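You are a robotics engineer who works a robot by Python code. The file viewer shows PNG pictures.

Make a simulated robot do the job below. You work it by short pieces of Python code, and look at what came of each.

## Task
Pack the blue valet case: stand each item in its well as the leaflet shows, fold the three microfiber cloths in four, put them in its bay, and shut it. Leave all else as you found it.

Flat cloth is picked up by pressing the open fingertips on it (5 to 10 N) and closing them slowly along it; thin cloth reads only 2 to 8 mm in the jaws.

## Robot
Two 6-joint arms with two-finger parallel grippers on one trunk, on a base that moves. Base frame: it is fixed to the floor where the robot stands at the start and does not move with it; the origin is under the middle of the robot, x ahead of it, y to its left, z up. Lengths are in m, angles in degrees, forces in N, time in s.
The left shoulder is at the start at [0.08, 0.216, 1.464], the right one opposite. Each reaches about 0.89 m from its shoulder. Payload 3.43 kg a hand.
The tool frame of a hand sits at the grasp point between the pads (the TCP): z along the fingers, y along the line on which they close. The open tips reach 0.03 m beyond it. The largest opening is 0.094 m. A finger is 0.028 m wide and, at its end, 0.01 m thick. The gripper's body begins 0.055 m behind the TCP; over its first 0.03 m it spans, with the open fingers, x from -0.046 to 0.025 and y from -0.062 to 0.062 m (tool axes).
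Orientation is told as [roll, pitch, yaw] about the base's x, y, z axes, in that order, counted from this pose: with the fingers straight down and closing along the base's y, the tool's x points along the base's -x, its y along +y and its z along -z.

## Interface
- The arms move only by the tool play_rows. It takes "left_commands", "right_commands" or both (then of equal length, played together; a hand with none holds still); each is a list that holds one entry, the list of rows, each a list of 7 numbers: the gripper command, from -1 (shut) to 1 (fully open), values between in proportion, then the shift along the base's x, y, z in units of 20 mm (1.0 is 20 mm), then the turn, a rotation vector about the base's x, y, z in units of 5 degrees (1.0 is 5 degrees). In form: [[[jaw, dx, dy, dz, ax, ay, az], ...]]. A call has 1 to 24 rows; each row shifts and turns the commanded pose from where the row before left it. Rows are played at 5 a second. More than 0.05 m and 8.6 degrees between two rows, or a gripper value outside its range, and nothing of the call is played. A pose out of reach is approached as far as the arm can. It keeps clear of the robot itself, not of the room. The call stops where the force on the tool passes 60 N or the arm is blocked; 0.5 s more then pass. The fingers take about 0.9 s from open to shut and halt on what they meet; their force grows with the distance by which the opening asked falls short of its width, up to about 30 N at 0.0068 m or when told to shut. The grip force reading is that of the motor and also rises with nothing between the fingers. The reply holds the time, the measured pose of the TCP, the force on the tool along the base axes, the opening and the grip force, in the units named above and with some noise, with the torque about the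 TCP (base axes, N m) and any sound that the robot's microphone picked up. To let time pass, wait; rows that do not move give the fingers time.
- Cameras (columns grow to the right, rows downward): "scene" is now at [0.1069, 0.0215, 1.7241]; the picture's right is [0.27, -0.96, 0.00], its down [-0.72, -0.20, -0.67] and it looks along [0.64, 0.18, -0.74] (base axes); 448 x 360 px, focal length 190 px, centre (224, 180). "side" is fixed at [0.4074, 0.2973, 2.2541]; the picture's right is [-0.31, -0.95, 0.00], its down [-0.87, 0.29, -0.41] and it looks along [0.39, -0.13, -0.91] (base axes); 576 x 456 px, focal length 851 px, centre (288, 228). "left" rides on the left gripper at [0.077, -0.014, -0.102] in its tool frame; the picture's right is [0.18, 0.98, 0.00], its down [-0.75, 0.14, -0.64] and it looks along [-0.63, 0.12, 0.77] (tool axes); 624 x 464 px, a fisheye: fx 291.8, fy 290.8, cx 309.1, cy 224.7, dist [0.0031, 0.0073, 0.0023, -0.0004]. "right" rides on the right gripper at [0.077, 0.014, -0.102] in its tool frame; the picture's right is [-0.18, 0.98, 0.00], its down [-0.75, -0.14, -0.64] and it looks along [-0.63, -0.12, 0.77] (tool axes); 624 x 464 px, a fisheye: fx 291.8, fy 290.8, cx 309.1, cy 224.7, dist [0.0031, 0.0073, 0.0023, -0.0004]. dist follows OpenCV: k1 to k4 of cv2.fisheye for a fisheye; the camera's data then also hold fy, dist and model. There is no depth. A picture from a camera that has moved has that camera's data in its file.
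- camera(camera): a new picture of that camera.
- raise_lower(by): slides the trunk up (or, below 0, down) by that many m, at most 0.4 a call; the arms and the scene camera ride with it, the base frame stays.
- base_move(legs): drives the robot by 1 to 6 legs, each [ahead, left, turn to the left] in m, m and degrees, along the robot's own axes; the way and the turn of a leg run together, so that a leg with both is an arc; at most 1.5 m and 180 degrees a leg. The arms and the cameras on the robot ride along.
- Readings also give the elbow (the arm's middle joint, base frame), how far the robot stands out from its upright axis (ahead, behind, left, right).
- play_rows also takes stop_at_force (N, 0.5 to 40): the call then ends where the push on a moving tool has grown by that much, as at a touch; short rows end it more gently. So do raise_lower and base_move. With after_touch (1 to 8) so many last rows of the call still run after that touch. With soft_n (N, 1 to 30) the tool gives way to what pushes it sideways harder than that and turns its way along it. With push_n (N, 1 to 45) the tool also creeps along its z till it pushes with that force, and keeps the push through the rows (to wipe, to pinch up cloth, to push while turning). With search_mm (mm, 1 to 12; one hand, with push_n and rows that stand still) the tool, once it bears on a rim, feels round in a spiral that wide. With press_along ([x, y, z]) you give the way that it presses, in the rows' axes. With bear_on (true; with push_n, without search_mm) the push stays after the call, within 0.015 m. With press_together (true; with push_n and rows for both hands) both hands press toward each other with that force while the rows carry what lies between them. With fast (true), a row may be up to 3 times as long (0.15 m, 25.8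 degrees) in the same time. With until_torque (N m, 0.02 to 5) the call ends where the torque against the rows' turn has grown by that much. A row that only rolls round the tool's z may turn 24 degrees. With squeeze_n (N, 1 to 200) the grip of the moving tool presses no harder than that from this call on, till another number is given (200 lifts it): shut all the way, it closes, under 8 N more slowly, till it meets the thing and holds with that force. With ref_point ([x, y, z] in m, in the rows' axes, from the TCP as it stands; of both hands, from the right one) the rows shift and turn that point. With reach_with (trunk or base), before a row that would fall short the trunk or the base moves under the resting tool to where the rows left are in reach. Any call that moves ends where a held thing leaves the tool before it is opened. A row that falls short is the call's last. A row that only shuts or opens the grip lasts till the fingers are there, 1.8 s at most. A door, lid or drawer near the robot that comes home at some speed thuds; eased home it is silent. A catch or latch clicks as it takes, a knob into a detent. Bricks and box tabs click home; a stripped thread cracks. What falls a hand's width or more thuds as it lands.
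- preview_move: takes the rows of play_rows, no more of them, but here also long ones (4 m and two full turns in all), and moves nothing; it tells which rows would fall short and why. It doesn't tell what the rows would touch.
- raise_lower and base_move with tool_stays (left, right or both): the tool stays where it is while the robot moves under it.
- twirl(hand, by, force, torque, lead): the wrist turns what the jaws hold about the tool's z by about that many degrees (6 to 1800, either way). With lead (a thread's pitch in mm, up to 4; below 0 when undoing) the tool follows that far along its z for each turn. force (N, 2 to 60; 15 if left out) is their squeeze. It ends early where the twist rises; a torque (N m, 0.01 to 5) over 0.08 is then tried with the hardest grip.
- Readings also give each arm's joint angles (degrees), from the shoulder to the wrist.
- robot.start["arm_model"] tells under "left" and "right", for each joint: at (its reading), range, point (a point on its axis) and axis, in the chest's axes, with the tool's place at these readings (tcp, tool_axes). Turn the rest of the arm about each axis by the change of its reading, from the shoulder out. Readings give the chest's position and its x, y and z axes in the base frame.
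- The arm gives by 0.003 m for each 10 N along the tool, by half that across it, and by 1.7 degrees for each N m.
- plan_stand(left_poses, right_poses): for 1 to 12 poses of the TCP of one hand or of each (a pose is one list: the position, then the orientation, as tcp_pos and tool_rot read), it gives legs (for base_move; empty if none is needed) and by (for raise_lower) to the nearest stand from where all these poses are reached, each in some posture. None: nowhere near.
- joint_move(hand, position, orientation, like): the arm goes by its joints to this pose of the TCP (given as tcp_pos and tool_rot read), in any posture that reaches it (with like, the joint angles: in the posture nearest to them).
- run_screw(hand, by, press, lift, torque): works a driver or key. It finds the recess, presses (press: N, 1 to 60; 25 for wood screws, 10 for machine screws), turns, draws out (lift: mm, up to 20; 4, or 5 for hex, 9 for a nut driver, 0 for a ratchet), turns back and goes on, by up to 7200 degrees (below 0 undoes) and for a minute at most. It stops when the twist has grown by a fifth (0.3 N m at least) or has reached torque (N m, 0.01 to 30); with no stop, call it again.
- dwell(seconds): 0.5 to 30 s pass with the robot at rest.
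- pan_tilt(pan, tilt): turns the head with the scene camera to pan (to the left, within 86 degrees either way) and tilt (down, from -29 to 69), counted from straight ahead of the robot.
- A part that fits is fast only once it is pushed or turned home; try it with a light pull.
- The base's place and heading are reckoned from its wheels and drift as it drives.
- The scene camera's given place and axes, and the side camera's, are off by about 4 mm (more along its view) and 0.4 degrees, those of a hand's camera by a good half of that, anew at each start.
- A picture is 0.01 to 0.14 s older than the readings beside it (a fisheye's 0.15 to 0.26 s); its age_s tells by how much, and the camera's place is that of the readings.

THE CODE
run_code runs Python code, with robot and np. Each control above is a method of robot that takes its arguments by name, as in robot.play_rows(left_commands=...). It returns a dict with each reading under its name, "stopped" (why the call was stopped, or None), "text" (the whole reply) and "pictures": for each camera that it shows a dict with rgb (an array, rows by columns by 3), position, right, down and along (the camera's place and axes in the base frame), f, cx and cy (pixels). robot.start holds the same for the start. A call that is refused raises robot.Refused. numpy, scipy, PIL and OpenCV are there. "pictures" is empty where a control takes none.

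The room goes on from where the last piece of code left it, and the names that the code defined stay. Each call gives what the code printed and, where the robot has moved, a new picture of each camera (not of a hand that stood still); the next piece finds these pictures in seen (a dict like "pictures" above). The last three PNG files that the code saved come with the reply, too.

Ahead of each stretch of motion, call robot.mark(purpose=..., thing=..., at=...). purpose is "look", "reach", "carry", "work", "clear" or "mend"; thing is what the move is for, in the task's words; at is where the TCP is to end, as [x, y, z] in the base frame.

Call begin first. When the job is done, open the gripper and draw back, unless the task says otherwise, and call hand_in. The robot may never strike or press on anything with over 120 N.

Request:
begin()

```text
The code runs in /workdir/runs/start0.
time_s: 0.0
left_tcp_pos: [0.4892, 0.2048, 0.9991]
left_tool_rot: [0.0, 0.1, 0.1]
left_ft_force: [0.0, 0.0, 0.0]
left_wrist_torque: [0.0, 0.0, 0.0]
left_gripper_width: 0.094
left_finger_force: 0.1
left_joint angles: [-1.5, 10.5, 0.0, 102.4, 0.0, -113.0, 1.7]
left_elbow: [0.183, 0.213, 1.115]
right_tcp_pos: [0.4202, -0.1891, 0.9988]
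right_tool_rot: [0.0, -0.1, -0.1]
right_ft_force: [0.0, 0.0, 0.0]
right_wrist_torque: [0.0, 0.0, 0.0]
right_gripper_width: 0.094
right_finger_force: 0.1
right_joint angles: [-4.5, 0.1, 0.0, 115.2, 0.0, -115.2, 4.5]
right_elbow: [0.118, -0.213, 1.102]
trunk travel left (down, up): [-0.796, 0.044]
robot x, y, heading: [-0.0026, -0.0037, -0.1]
stands out: [0.54, 0.33, 0.3, 0.3]
chest position: [0.0003, 0.0, 1.4641]
chest axes: [[1.0, 0.0, -0.0002], [0.0, 1.0, 0.0], [0.0002, 0.0, 1.0]]
head pan, tilt: [15.7, 48.1]
at 0 s; pictures: scene, right, left, side
```

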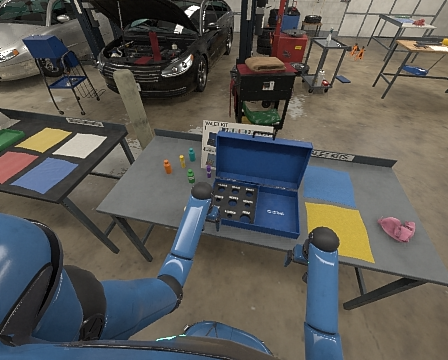

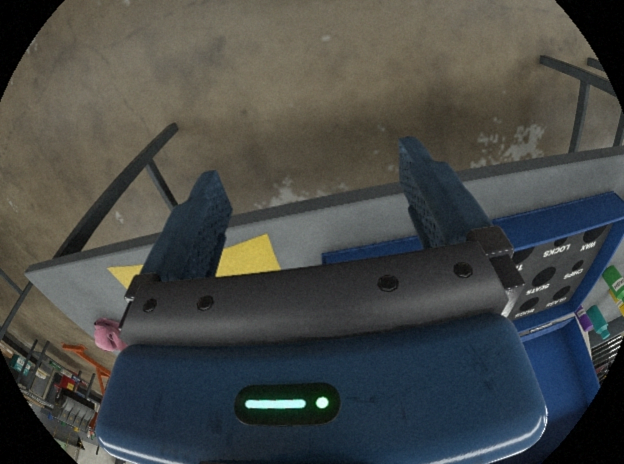

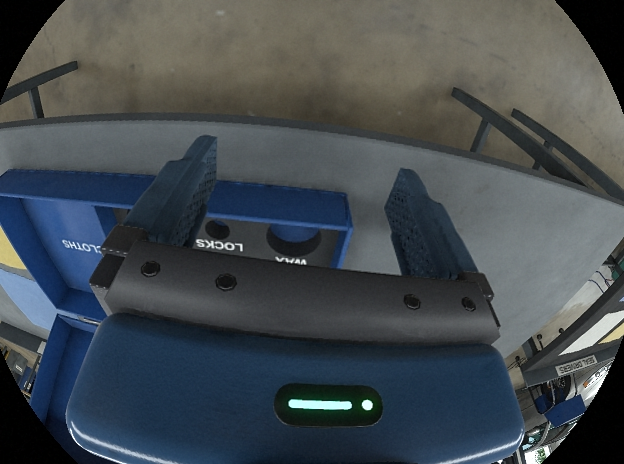

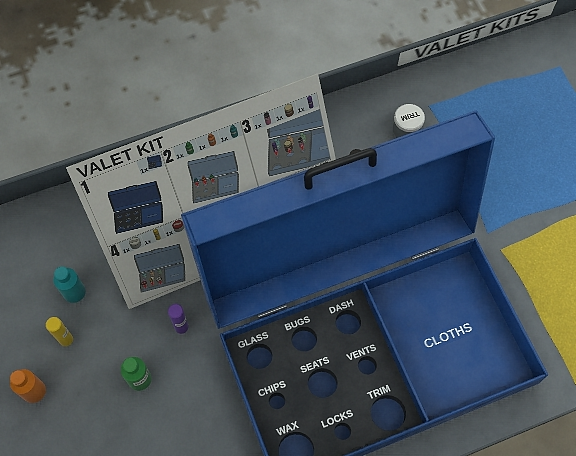

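```python
from PIL import Image
import cv2
print(robot.start.keys())
P=robot.start['pictures']
for k,v in P.items():
    print(k,{a:b for a,b in v.items() if a!='rgb'})
def save(rgb,name,box=None,s=3):
    im=Image.fromarray(np.asarray(rgb).astype(np.uint8))
    if box: im=im.crop(box)
    im=im.resize((int(im.width*s),int(im.height*s)),Image.BICUBIC)
    im.save(name)
save(P['scene']['rgb'],'a.png',s=3)
save(P['side']['rgb'],'b.png',s=2.5)
save(P['side']['rgb'],'c.png',box=(50,60,350,320),s=5)
print(robot.start['arm_model'])
```

```text
dict_keys(['stopped', 'text', 'time_s', 'left_tcp_pos', 'left_tool_rot', 'left_ft_force', 'left_wrist_torque', 'left_gripper_width', 'left_finger_force', 'left_joint angles', 'left_elbow', 'right_tcp_pos', 'right_tool_rot', 'right_ft_force', 'right_wrist_torque', 'right_gripper_width', 'right_finger_force', 'right_joint angles', 'right_elbow', 'trunk travel left (down, up)', 'robot x, y, heading', 'stands out', 'chest position', 'chest axes', 'head pan, tilt', 'pictures', 'arm_model'])
scene {'position': array([0.1069, 0.0215, 1.7241]), 'right': array([ 0.2704, -0.9628,  0.    ]), 'down': array([-0.7165, -0.2012, -0.6679]), 'along': array([ 0.6431,  0.1806, -0.7442]), 'f': 190.4, 'cx': 224.0, 'cy': 180.0, 'age_s': 0.032}
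right {'position': array([ 0.3426, -0.1741,  1.1021]), 'right': array([1.857e-01, 9.826e-01, 7.000e-04]), 'down': array([ 0.7515, -0.1426,  0.6442]), 'along': array([ 0.6331, -0.1191, -0.7649]), 'f': 291.8, 'cx': 309.1, 'cy': 224.7, 'fy': 290.8, 'dist': array([ 0.0031,  0.0073,  0.0023, -0.0004]), 'model': 'fisheye', 'age_s': 0.232}
left {'position': array([0.4122, 0.1905, 1.1004]), 'right': array([-0.1855,  0.9827,  0.0017]), 'down': array([0.7539, 0.1413, 0.6416]), 'along': array([ 0.6303,  0.1203, -0.767 ]), 'f': 291.8, 'cx': 309.1, 'cy': 224.7, 'fy': 290.8, 'dist': array([ 0.0031,  0.0073,  0.0023, -0.0004]), 'model': 'fisheye', 'age_s': 0.204}
side {'position': array([0.4074, 0.2973, 2.2541]), 'right': array([-0.3147, -0.9492,  0.    ]), 'down': array([-0.8662,  0.2871, -0.409 ]), 'along': array([ 0.3882, -0.1287, -0.9125]), 'f': 850.9, 'cx': 288.0, 'cy': 228.0, 'age_s': 0.042}
{'left': {'at': [-1.53, 10.53, 0.0, 102.4, -0.05, -113.03, 1.65], 'range': [[-107.0, 107.0], [-66.0, 124.0], [0.0, 0.0], [2.0, 147.0], [-164.0, 164.0], [-115.0, 115.0], [-172.0, 172.0]], 'point': [[0.0797, 0.2156, 0.1021], [0.0797, 0.2156, 0.0002], [0.0996, 0.2151, -0.1067], [0.1824, 0.2129, -0.3493], [0.2904, 0.21, -0.3438], [0.4891, 0.2047, -0.2596], [0.489, 0.2047, -0.3296]], 'axis': [[-0.0002, 0.0, 1.0], [-0.0268, -0.9996, 0.0], [0.0, 0.0, 0.0], [-0.0268, -0.9996, 0.0], [-0.9206, 0.0247, -0.3897], [-0.0265, -0.9996, -0.0008], [0.0016, -0.0008, 1.0]], 'slides': [False, False, False, False, False, False, False], 'tcp': [0.4888, 0.2048, -0.4646], 'tool_axes': [[-1.0, -0.0023, 0.0016], [-0.0023, 1.0, 0.0008], [-0.0016, 0.0008, -1.0]]}, 'right': {'at': [-4.49, 0.11, 0.0, 115.18, -0.05, -115.17, 4.53], 'range': [[-107.0, 107.0], [-66.0, 124.0], [0.0, 0.0], [2.0, 147.0], [-164.0, 164.0], [-115.0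, 115.0], [-172.0, 172.0]], 'point': [[0.0797, -0.2156, 0.1021], [0.0797, -0.2156, 0.0002], [0.0799, -0.2156, -0.1085], [0.1174, -0.2127, -0.3621], [0.2247, -0.2042, -0.3522], [0.4193, -0.189, -0.2599], [0.4195, -0.189, -0.3299]], 'axis': [[0.0002, 0.0, -1.0], [0.0783, -0.9969, 0.0], [0.0, 0.0, 0.0], [0.0783, -0.9969, 0.0], [0.9013, 0.0708, 0.4273], [0.078, -0.997, 0.0008], [0.0022, -0.0006, -1.0]], 'slides': [False, False, False, False, False, False, False], 'tcp': [0.4198, -0.1891, -0.4649], 'tool_axes': [[-1.0, 0.0011, -0.0022], [0.0011, 1.0, -0.0006], [0.0022, -0.0006, -1.0]]}}
at 0 s; pictures: a.png, b.png, c.png
```

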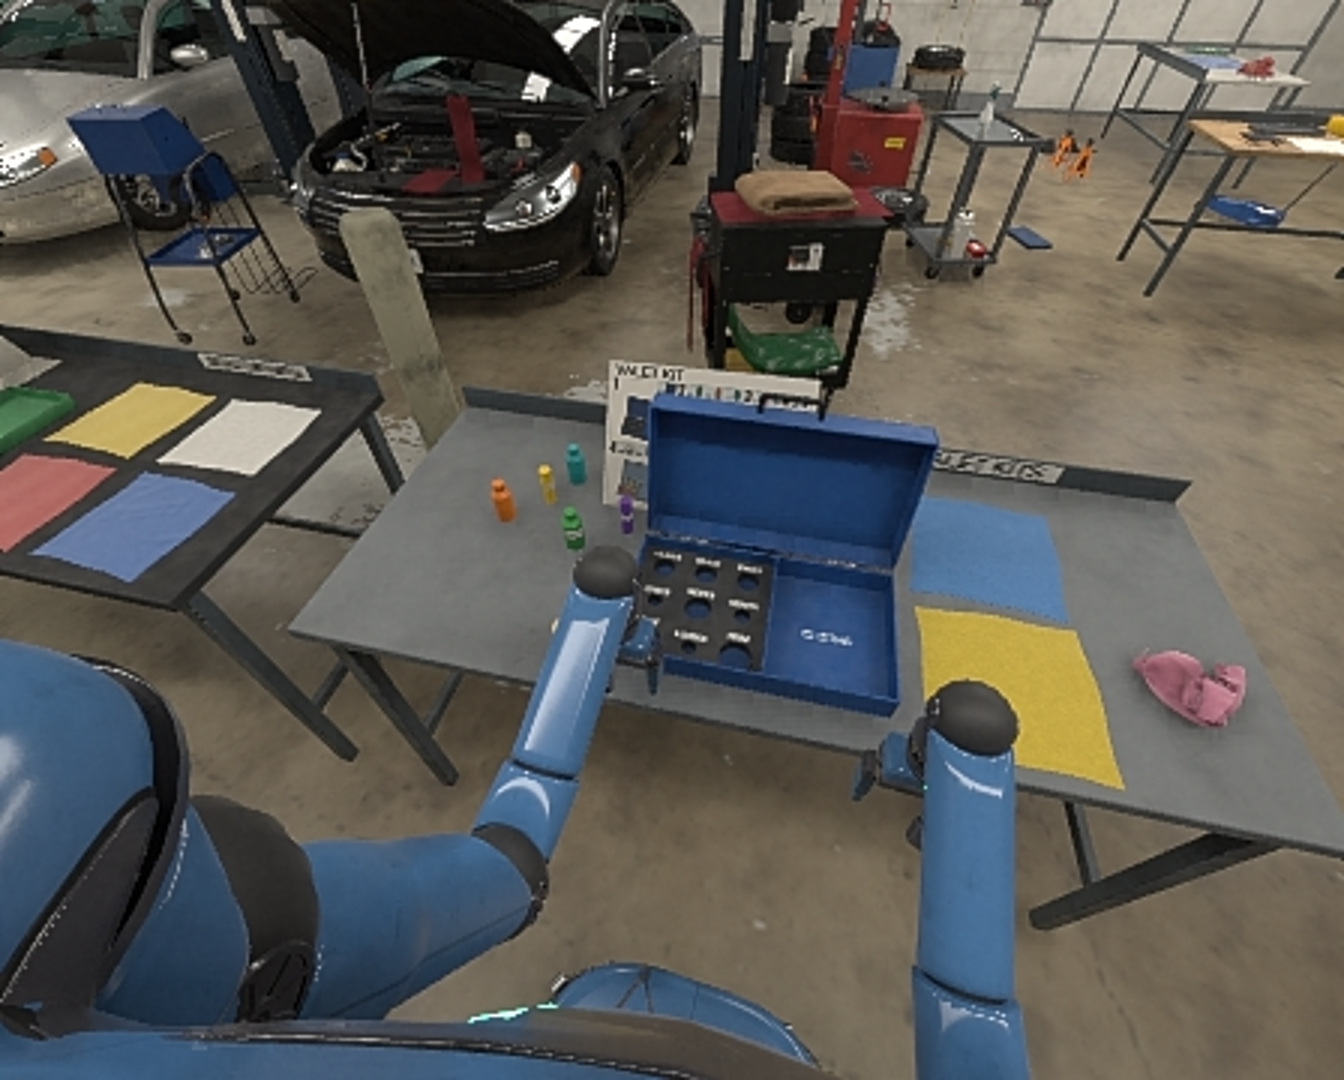

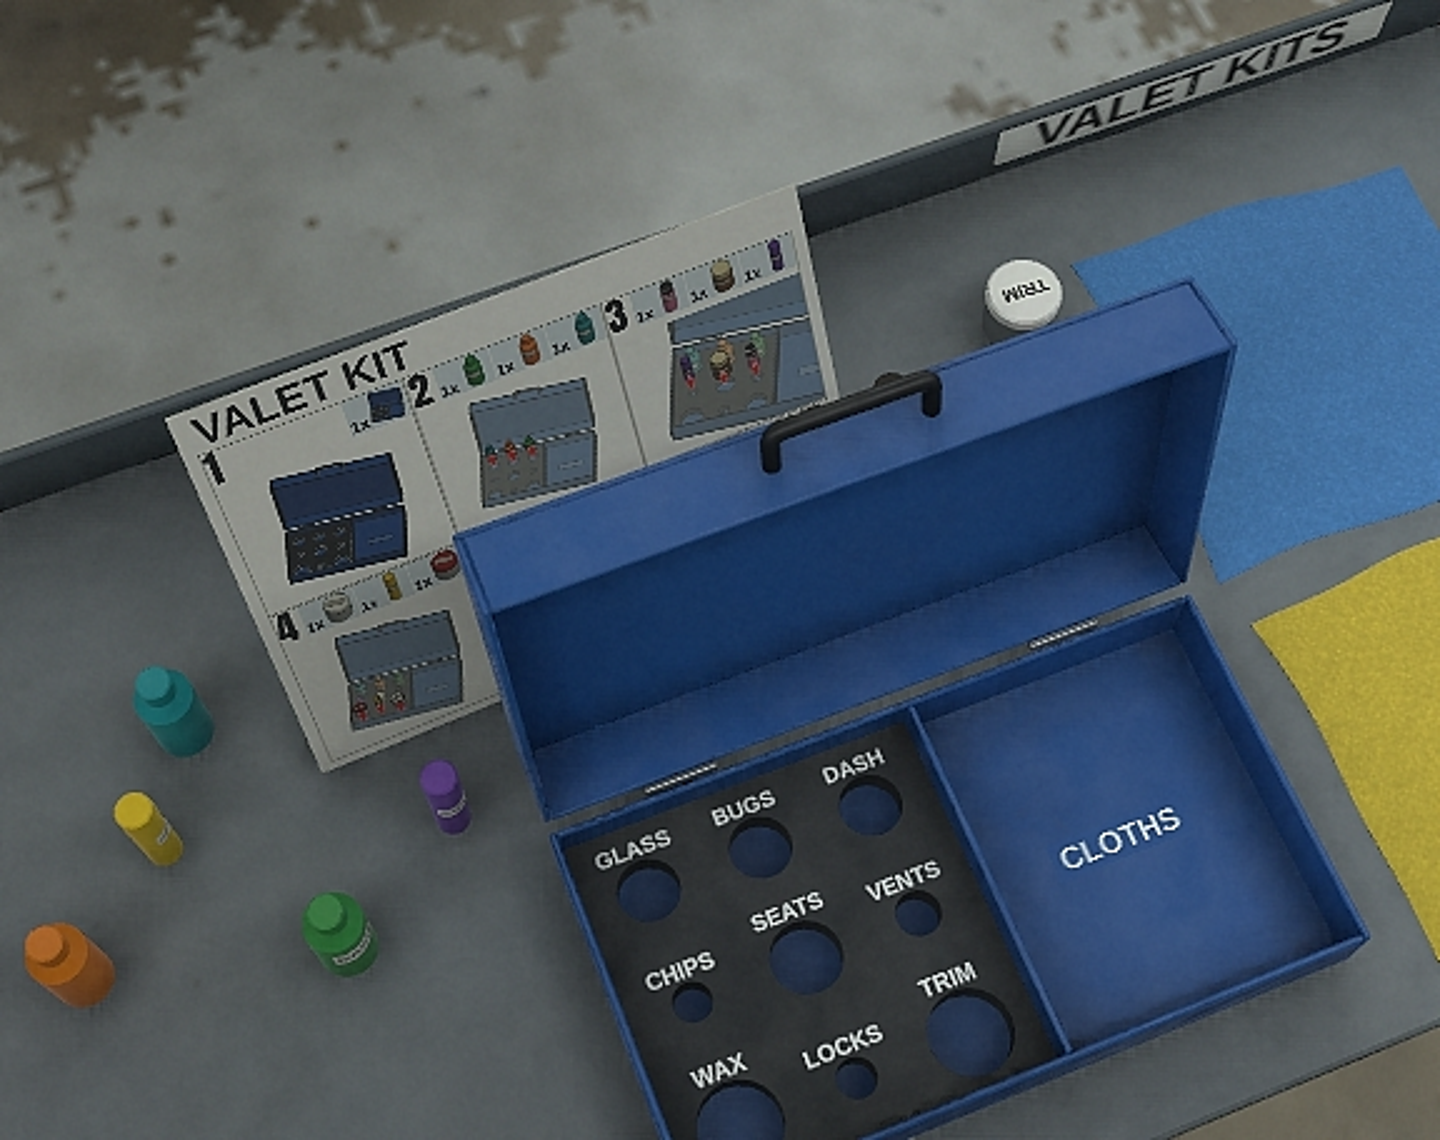

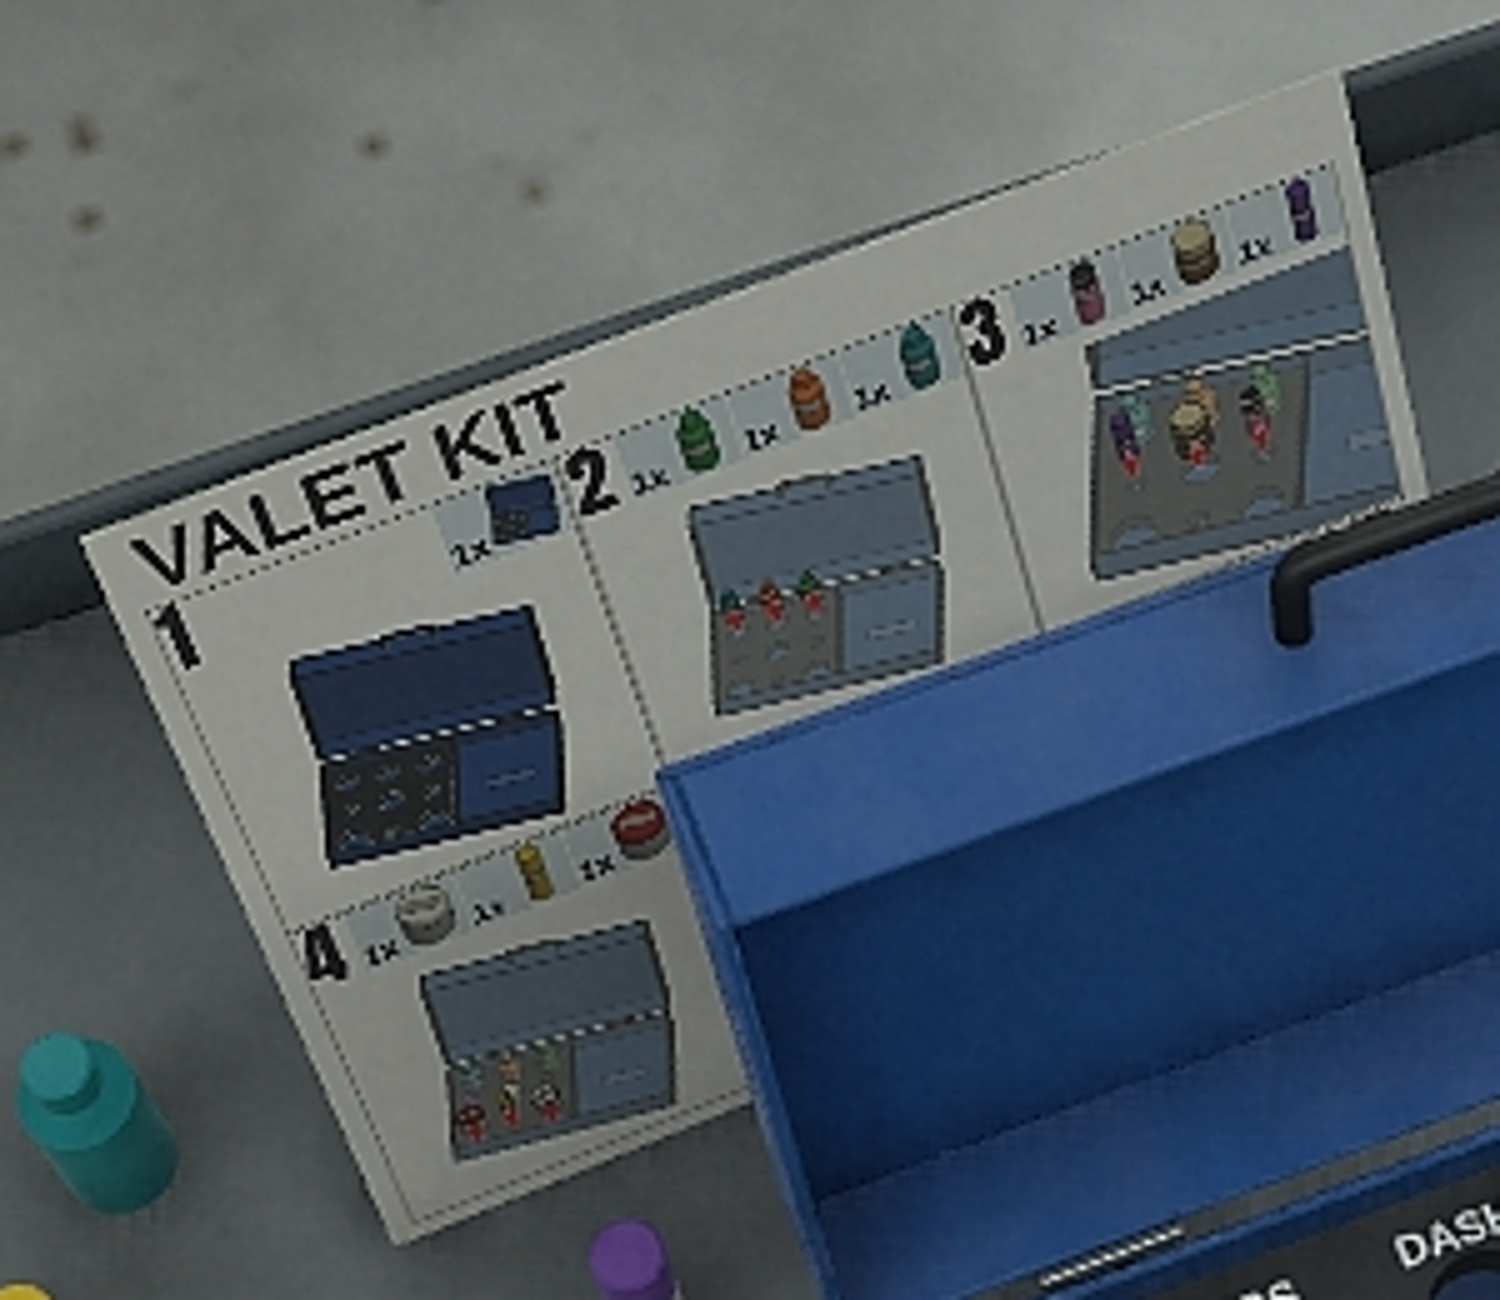

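```python
def pic(cam,n=1):
    rs=[robot.camera(camera=cam)['pictures'][cam] for _ in range(n)]
    p=dict(rs[-1]); p['rgb']=np.mean([r['rgb'].astype(float) for r in rs],0).round().astype(np.uint8)
    return p
def ray(p,u,v):
    if p.get('model')=='fisheye':
        K=np.array([[p['f'],0,p['cx']],[0,p['fy'],p['cy']],[0,0,1]])
        x=(u-p['cx'])/p['f']; y=(v-p['cy'])/p['fy']; td=np.hypot(x,y); k=p['dist']; th=td
        for _ in range(20):
            th=td/(1+k[0]*th**2+k[1]*th**4+k[2]*th**6+k[3]*th**8)
        s=np.sin(th)/max(td,1e-9)
        d=p['right']*x*s+p['down']*y*s+p['along']*np.cos(th)
    else:
        d=p['right']*(u-p['cx'])/p['f']+p['down']*(v-p['cy'])/p['f']+p['along']
    return d/np.linalg.norm(d)
def proj(p,X):
    X=np.asarray(X,float); d=X-p['position']
    x,y,z=d@p['right'],d@p['down'],d@p['along']
    if p.get('model')=='fisheye':
        r=np.hypot(x,y); th=np.arctan2(r,z); k=p['dist']
        td=th*(1+k[0]*th**2+k[1]*th**4+k[2]*th**6+k[3]*th**8)
        return np.stack([p['cx']+p['f']*td*x/np.maximum(r,1e-9),p['cy']+p['fy']*td*y/np.maximum(r,1e-9)],-1)
    return np.stack([p['cx']+p['f']*x/z,p['cy']+p['f']*y/z],-1)
def onz(p,u,v,z):
    d=ray(p,u,v); return p['position']+d*(z-p['position'][2])/d[2]
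def tri(obs):
    A=np.zeros((3,3));b=np.zeros(3)
    for p,u,v in obs:
        d=ray(p,u,v);M=np.eye(3)-np.outer(d,d);A+=M;b+=M@p['position']
    X=np.linalg.solve(A,b)
    return X,[np.round(proj(p,X)-[u,v],1) for p,u,v in obs]
np.set_printoptions(precision=4,suppress=True,linewidth=160)
S0=pic('side',8); C0=pic('scene',8); L0=pic('left',4); R0=pic('right',4)
print(robot.camera(camera='side')['time_s'])
def zoom(p,name,box,s,grid=20,pts=None,gain=1.0):
    from PIL import ImageDraw
    rgb=np.clip(p['rgb'].astype(float)*gain,0,255).astype(np.uint8)
    im=Image.fromarray(rgb).crop(box); im=im.resize((int(im.width*s),int(im.height*s)),Image.BICUBIC)
    d=ImageDraw.Draw(im)
    if grid:
        for u in range((box[0]//grid+1)*grid,box[2],grid):
            x=(u-box[0])*s; d.line([x,0,x,8],fill=(255,255,0)); d.text((x+2,8),str(u),fill=(255,255,0))
        for v in range((box[1]//grid+1)*grid,box[3],grid):
            y=(v-box[1])*s; d.line([0,y,8,y],fill=(255,255,0)); d.text((10,y-4),str(v),fill=(255,255,0))
    if pts is not None:
        for q in np.atleast_2d(pts):
            x=(q[0]-box[0])*s;y=(q[1]-box[1])*s; d.ellipse([x-1.5,y-1.5,x+1.5,y+1.5],fill=(255,0,255))
    im.save(name)
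zoom(C0,'a.png',(90,110,270,260),8)
zoom(C0,'b.png',(260,120,448,300),7)
zoom(S0,'c.png',(280,60,480,200),7,gain=1.3)
```

```text
Traceback (most recent call last):
  File "code2", line 35, in <module>
    print(robot.camera(camera='side')['time_s'])
          ~~~~~~~~~~~~~~~~~~~~~~~~~~~^^^^^^^^^^
KeyError: 'time_s'
at 0 s; pictures: none, as the robot has not moved
```

```python
def zoom(p,name,box,s,grid=20,pts=None,gain=1.0):
    from PIL import ImageDraw
    rgb=np.clip(p['rgb'].astype(float)*gain,0,255).astype(np.uint8)
    im=Image.fromarray(rgb).crop(box); im=im.resize((int(im.width*s),int(im.height*s)),Image.BICUBIC)
    d=ImageDraw.Draw(im)
    if grid:
        for u in range((box[0]//grid+1)*grid,box[2],grid):
            x=(u-box[0])*s; d.line([x,0,x,8],fill=(255,255,0)); d.text((x+2,8),str(u),fill=(255,255,0))
        for v in range((box[1]//grid+1)*grid,box[3],grid):
            y=(v-box[1])*s; d.line([0,y,8,y],fill=(255,255,0)); d.text((10,y-4),str(v),fill=(255,255,0))
    if pts is not None:
        for q in np.atleast_2d(pts):
            x=(q[0]-box[0])*s;y=(q[1]-box[1])*s; d.ellipse([x-1.5,y-1.5,x+1.5,y+1.5],fill=(255,0,255))
    im.save(name)
zoom(C0,'a.png',(90,110,270,260),8)
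zoom(C0,'b.png',(260,120,448,300),7)
zoom(S0,'c.png',(280,60,480,200),7,gain=1.3)
```

```text
at 0 s; pictures: a.png, b.png, c.png
```

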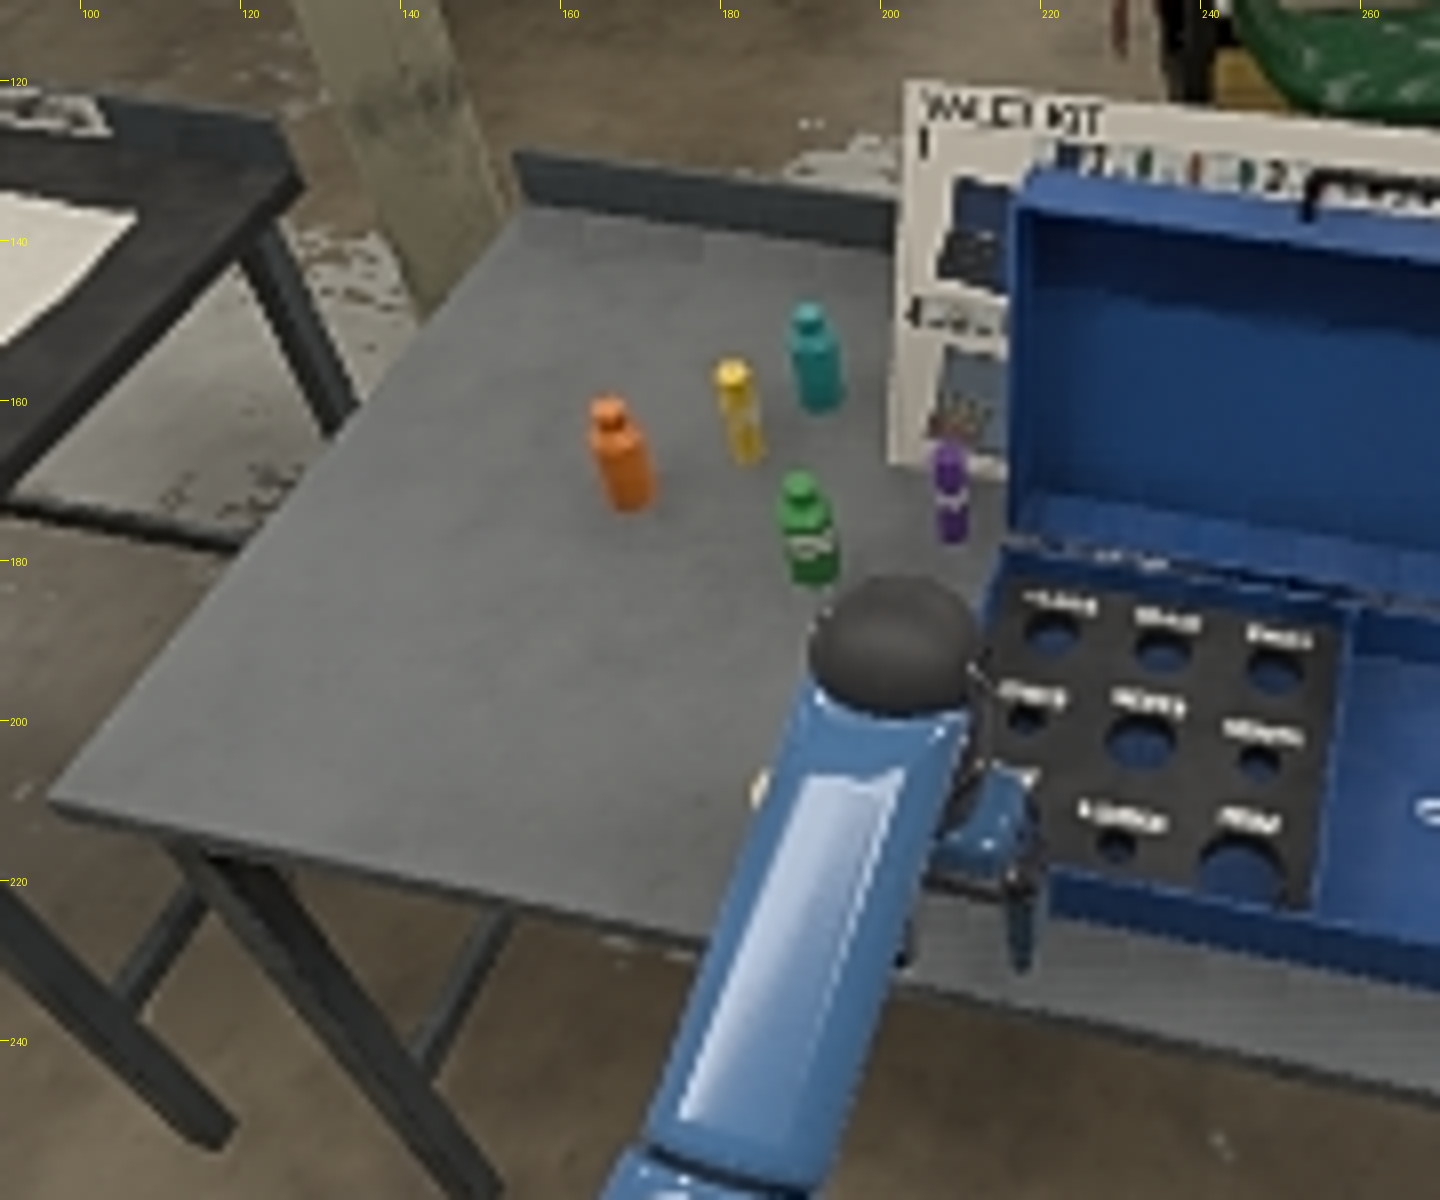

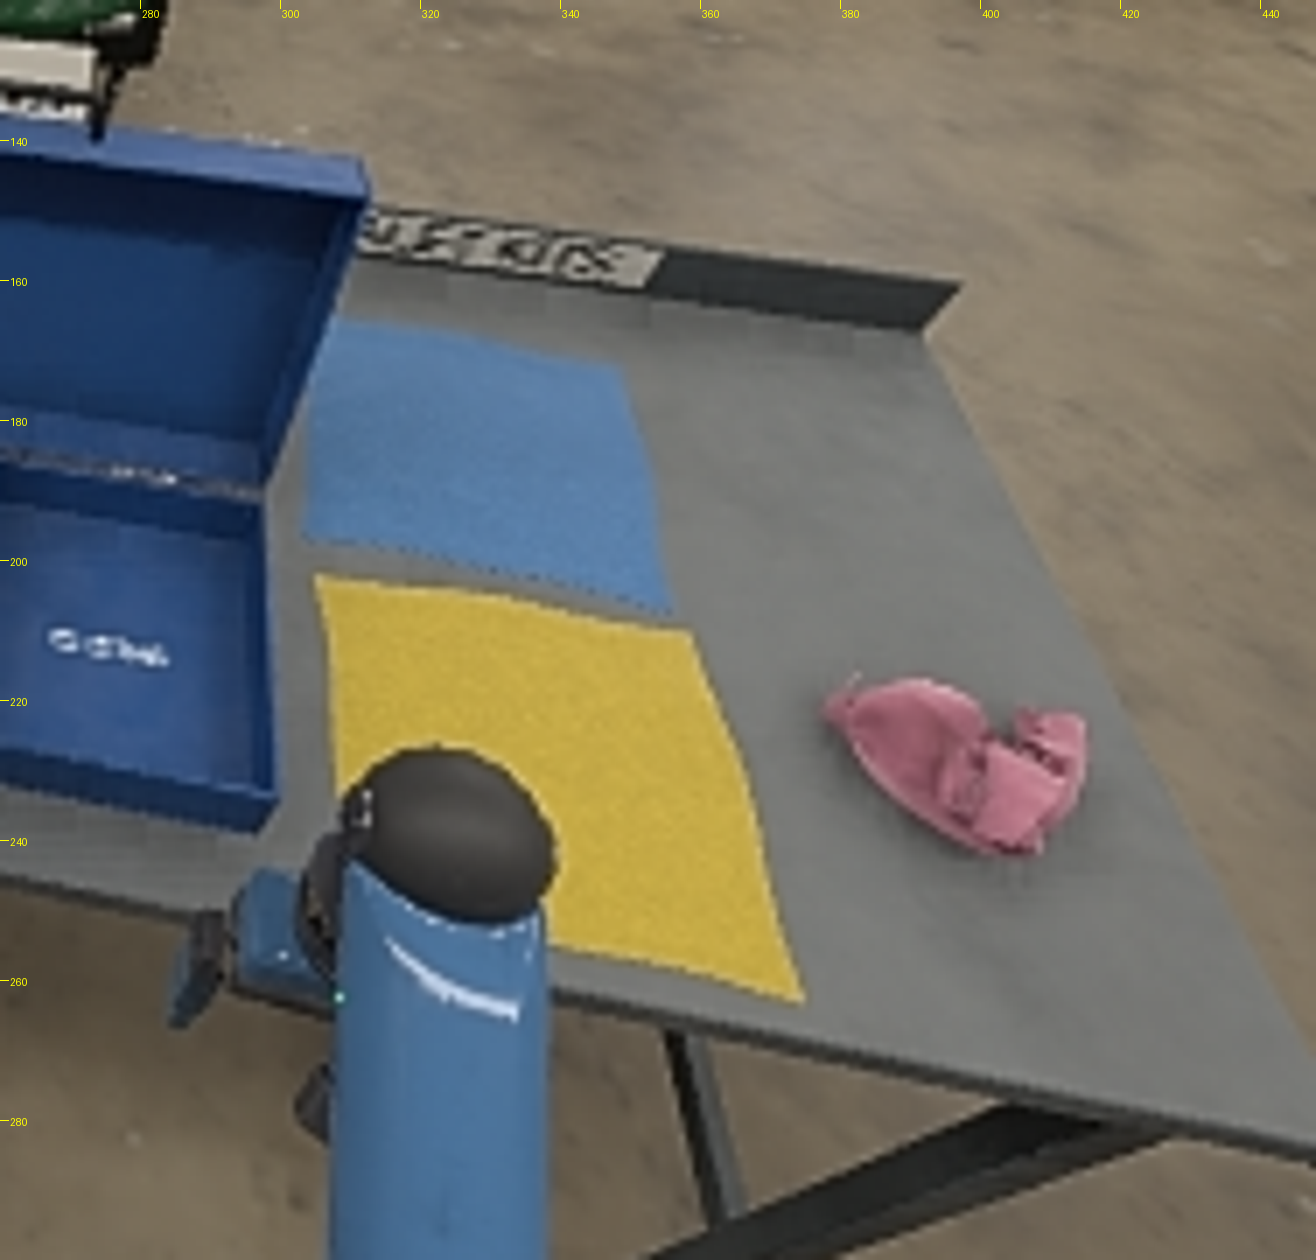

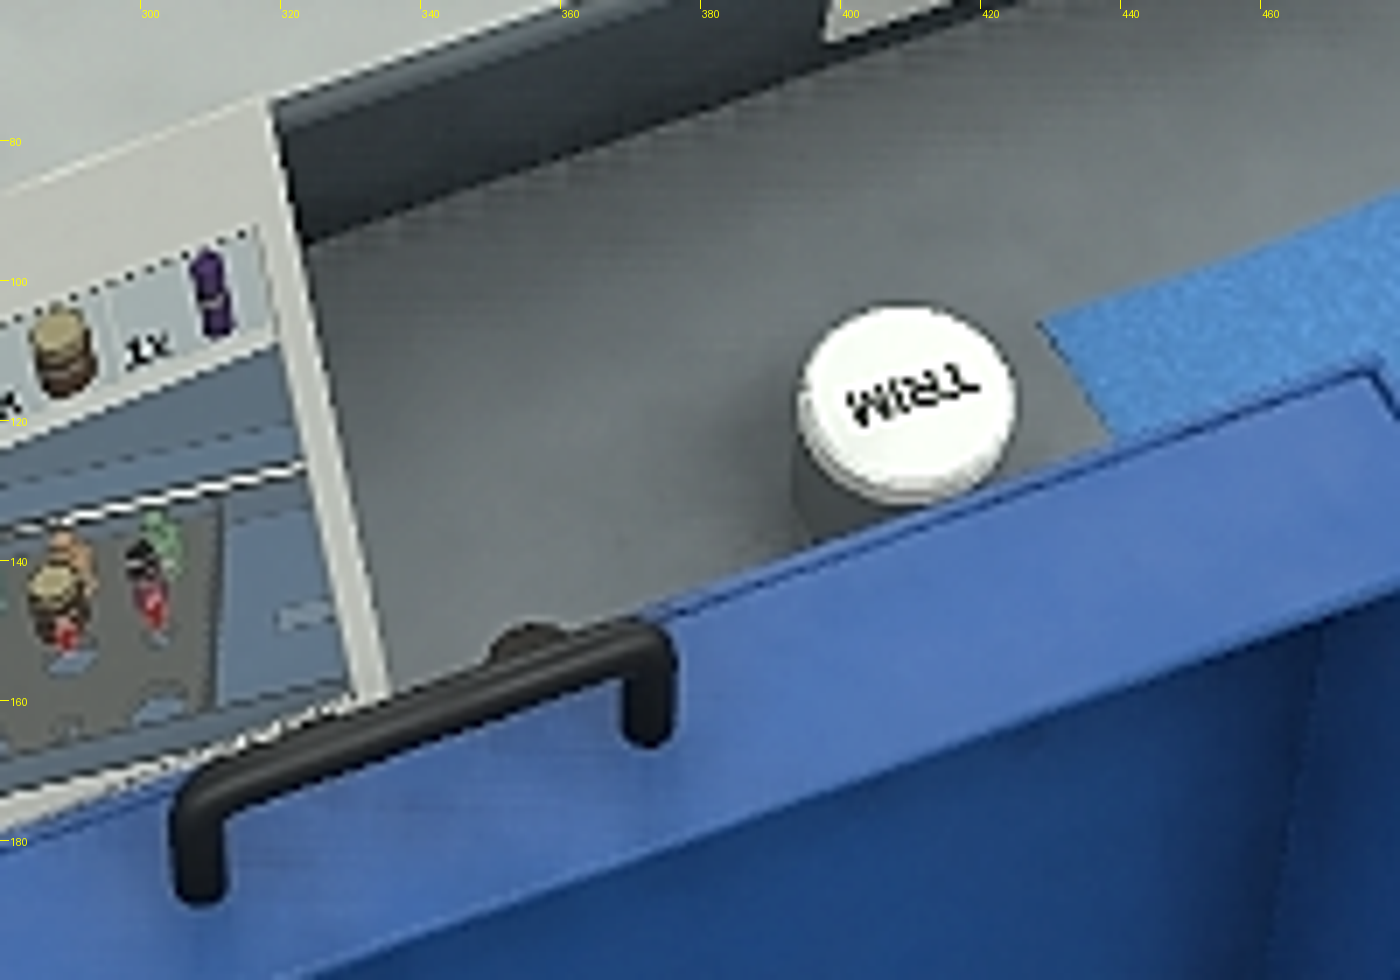

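```python
zoom(S0,'a.png',(170,100,576,456),3.8,gain=1.3)
zoom(C0,'b.png',(195,115,325,250),10,grid=10,gain=1.3)
zoom(S0,'c.png',(0,250,220,420),6,gain=1.3)
```

```text
at 0 s; pictures: a.png, b.png, c.png
```

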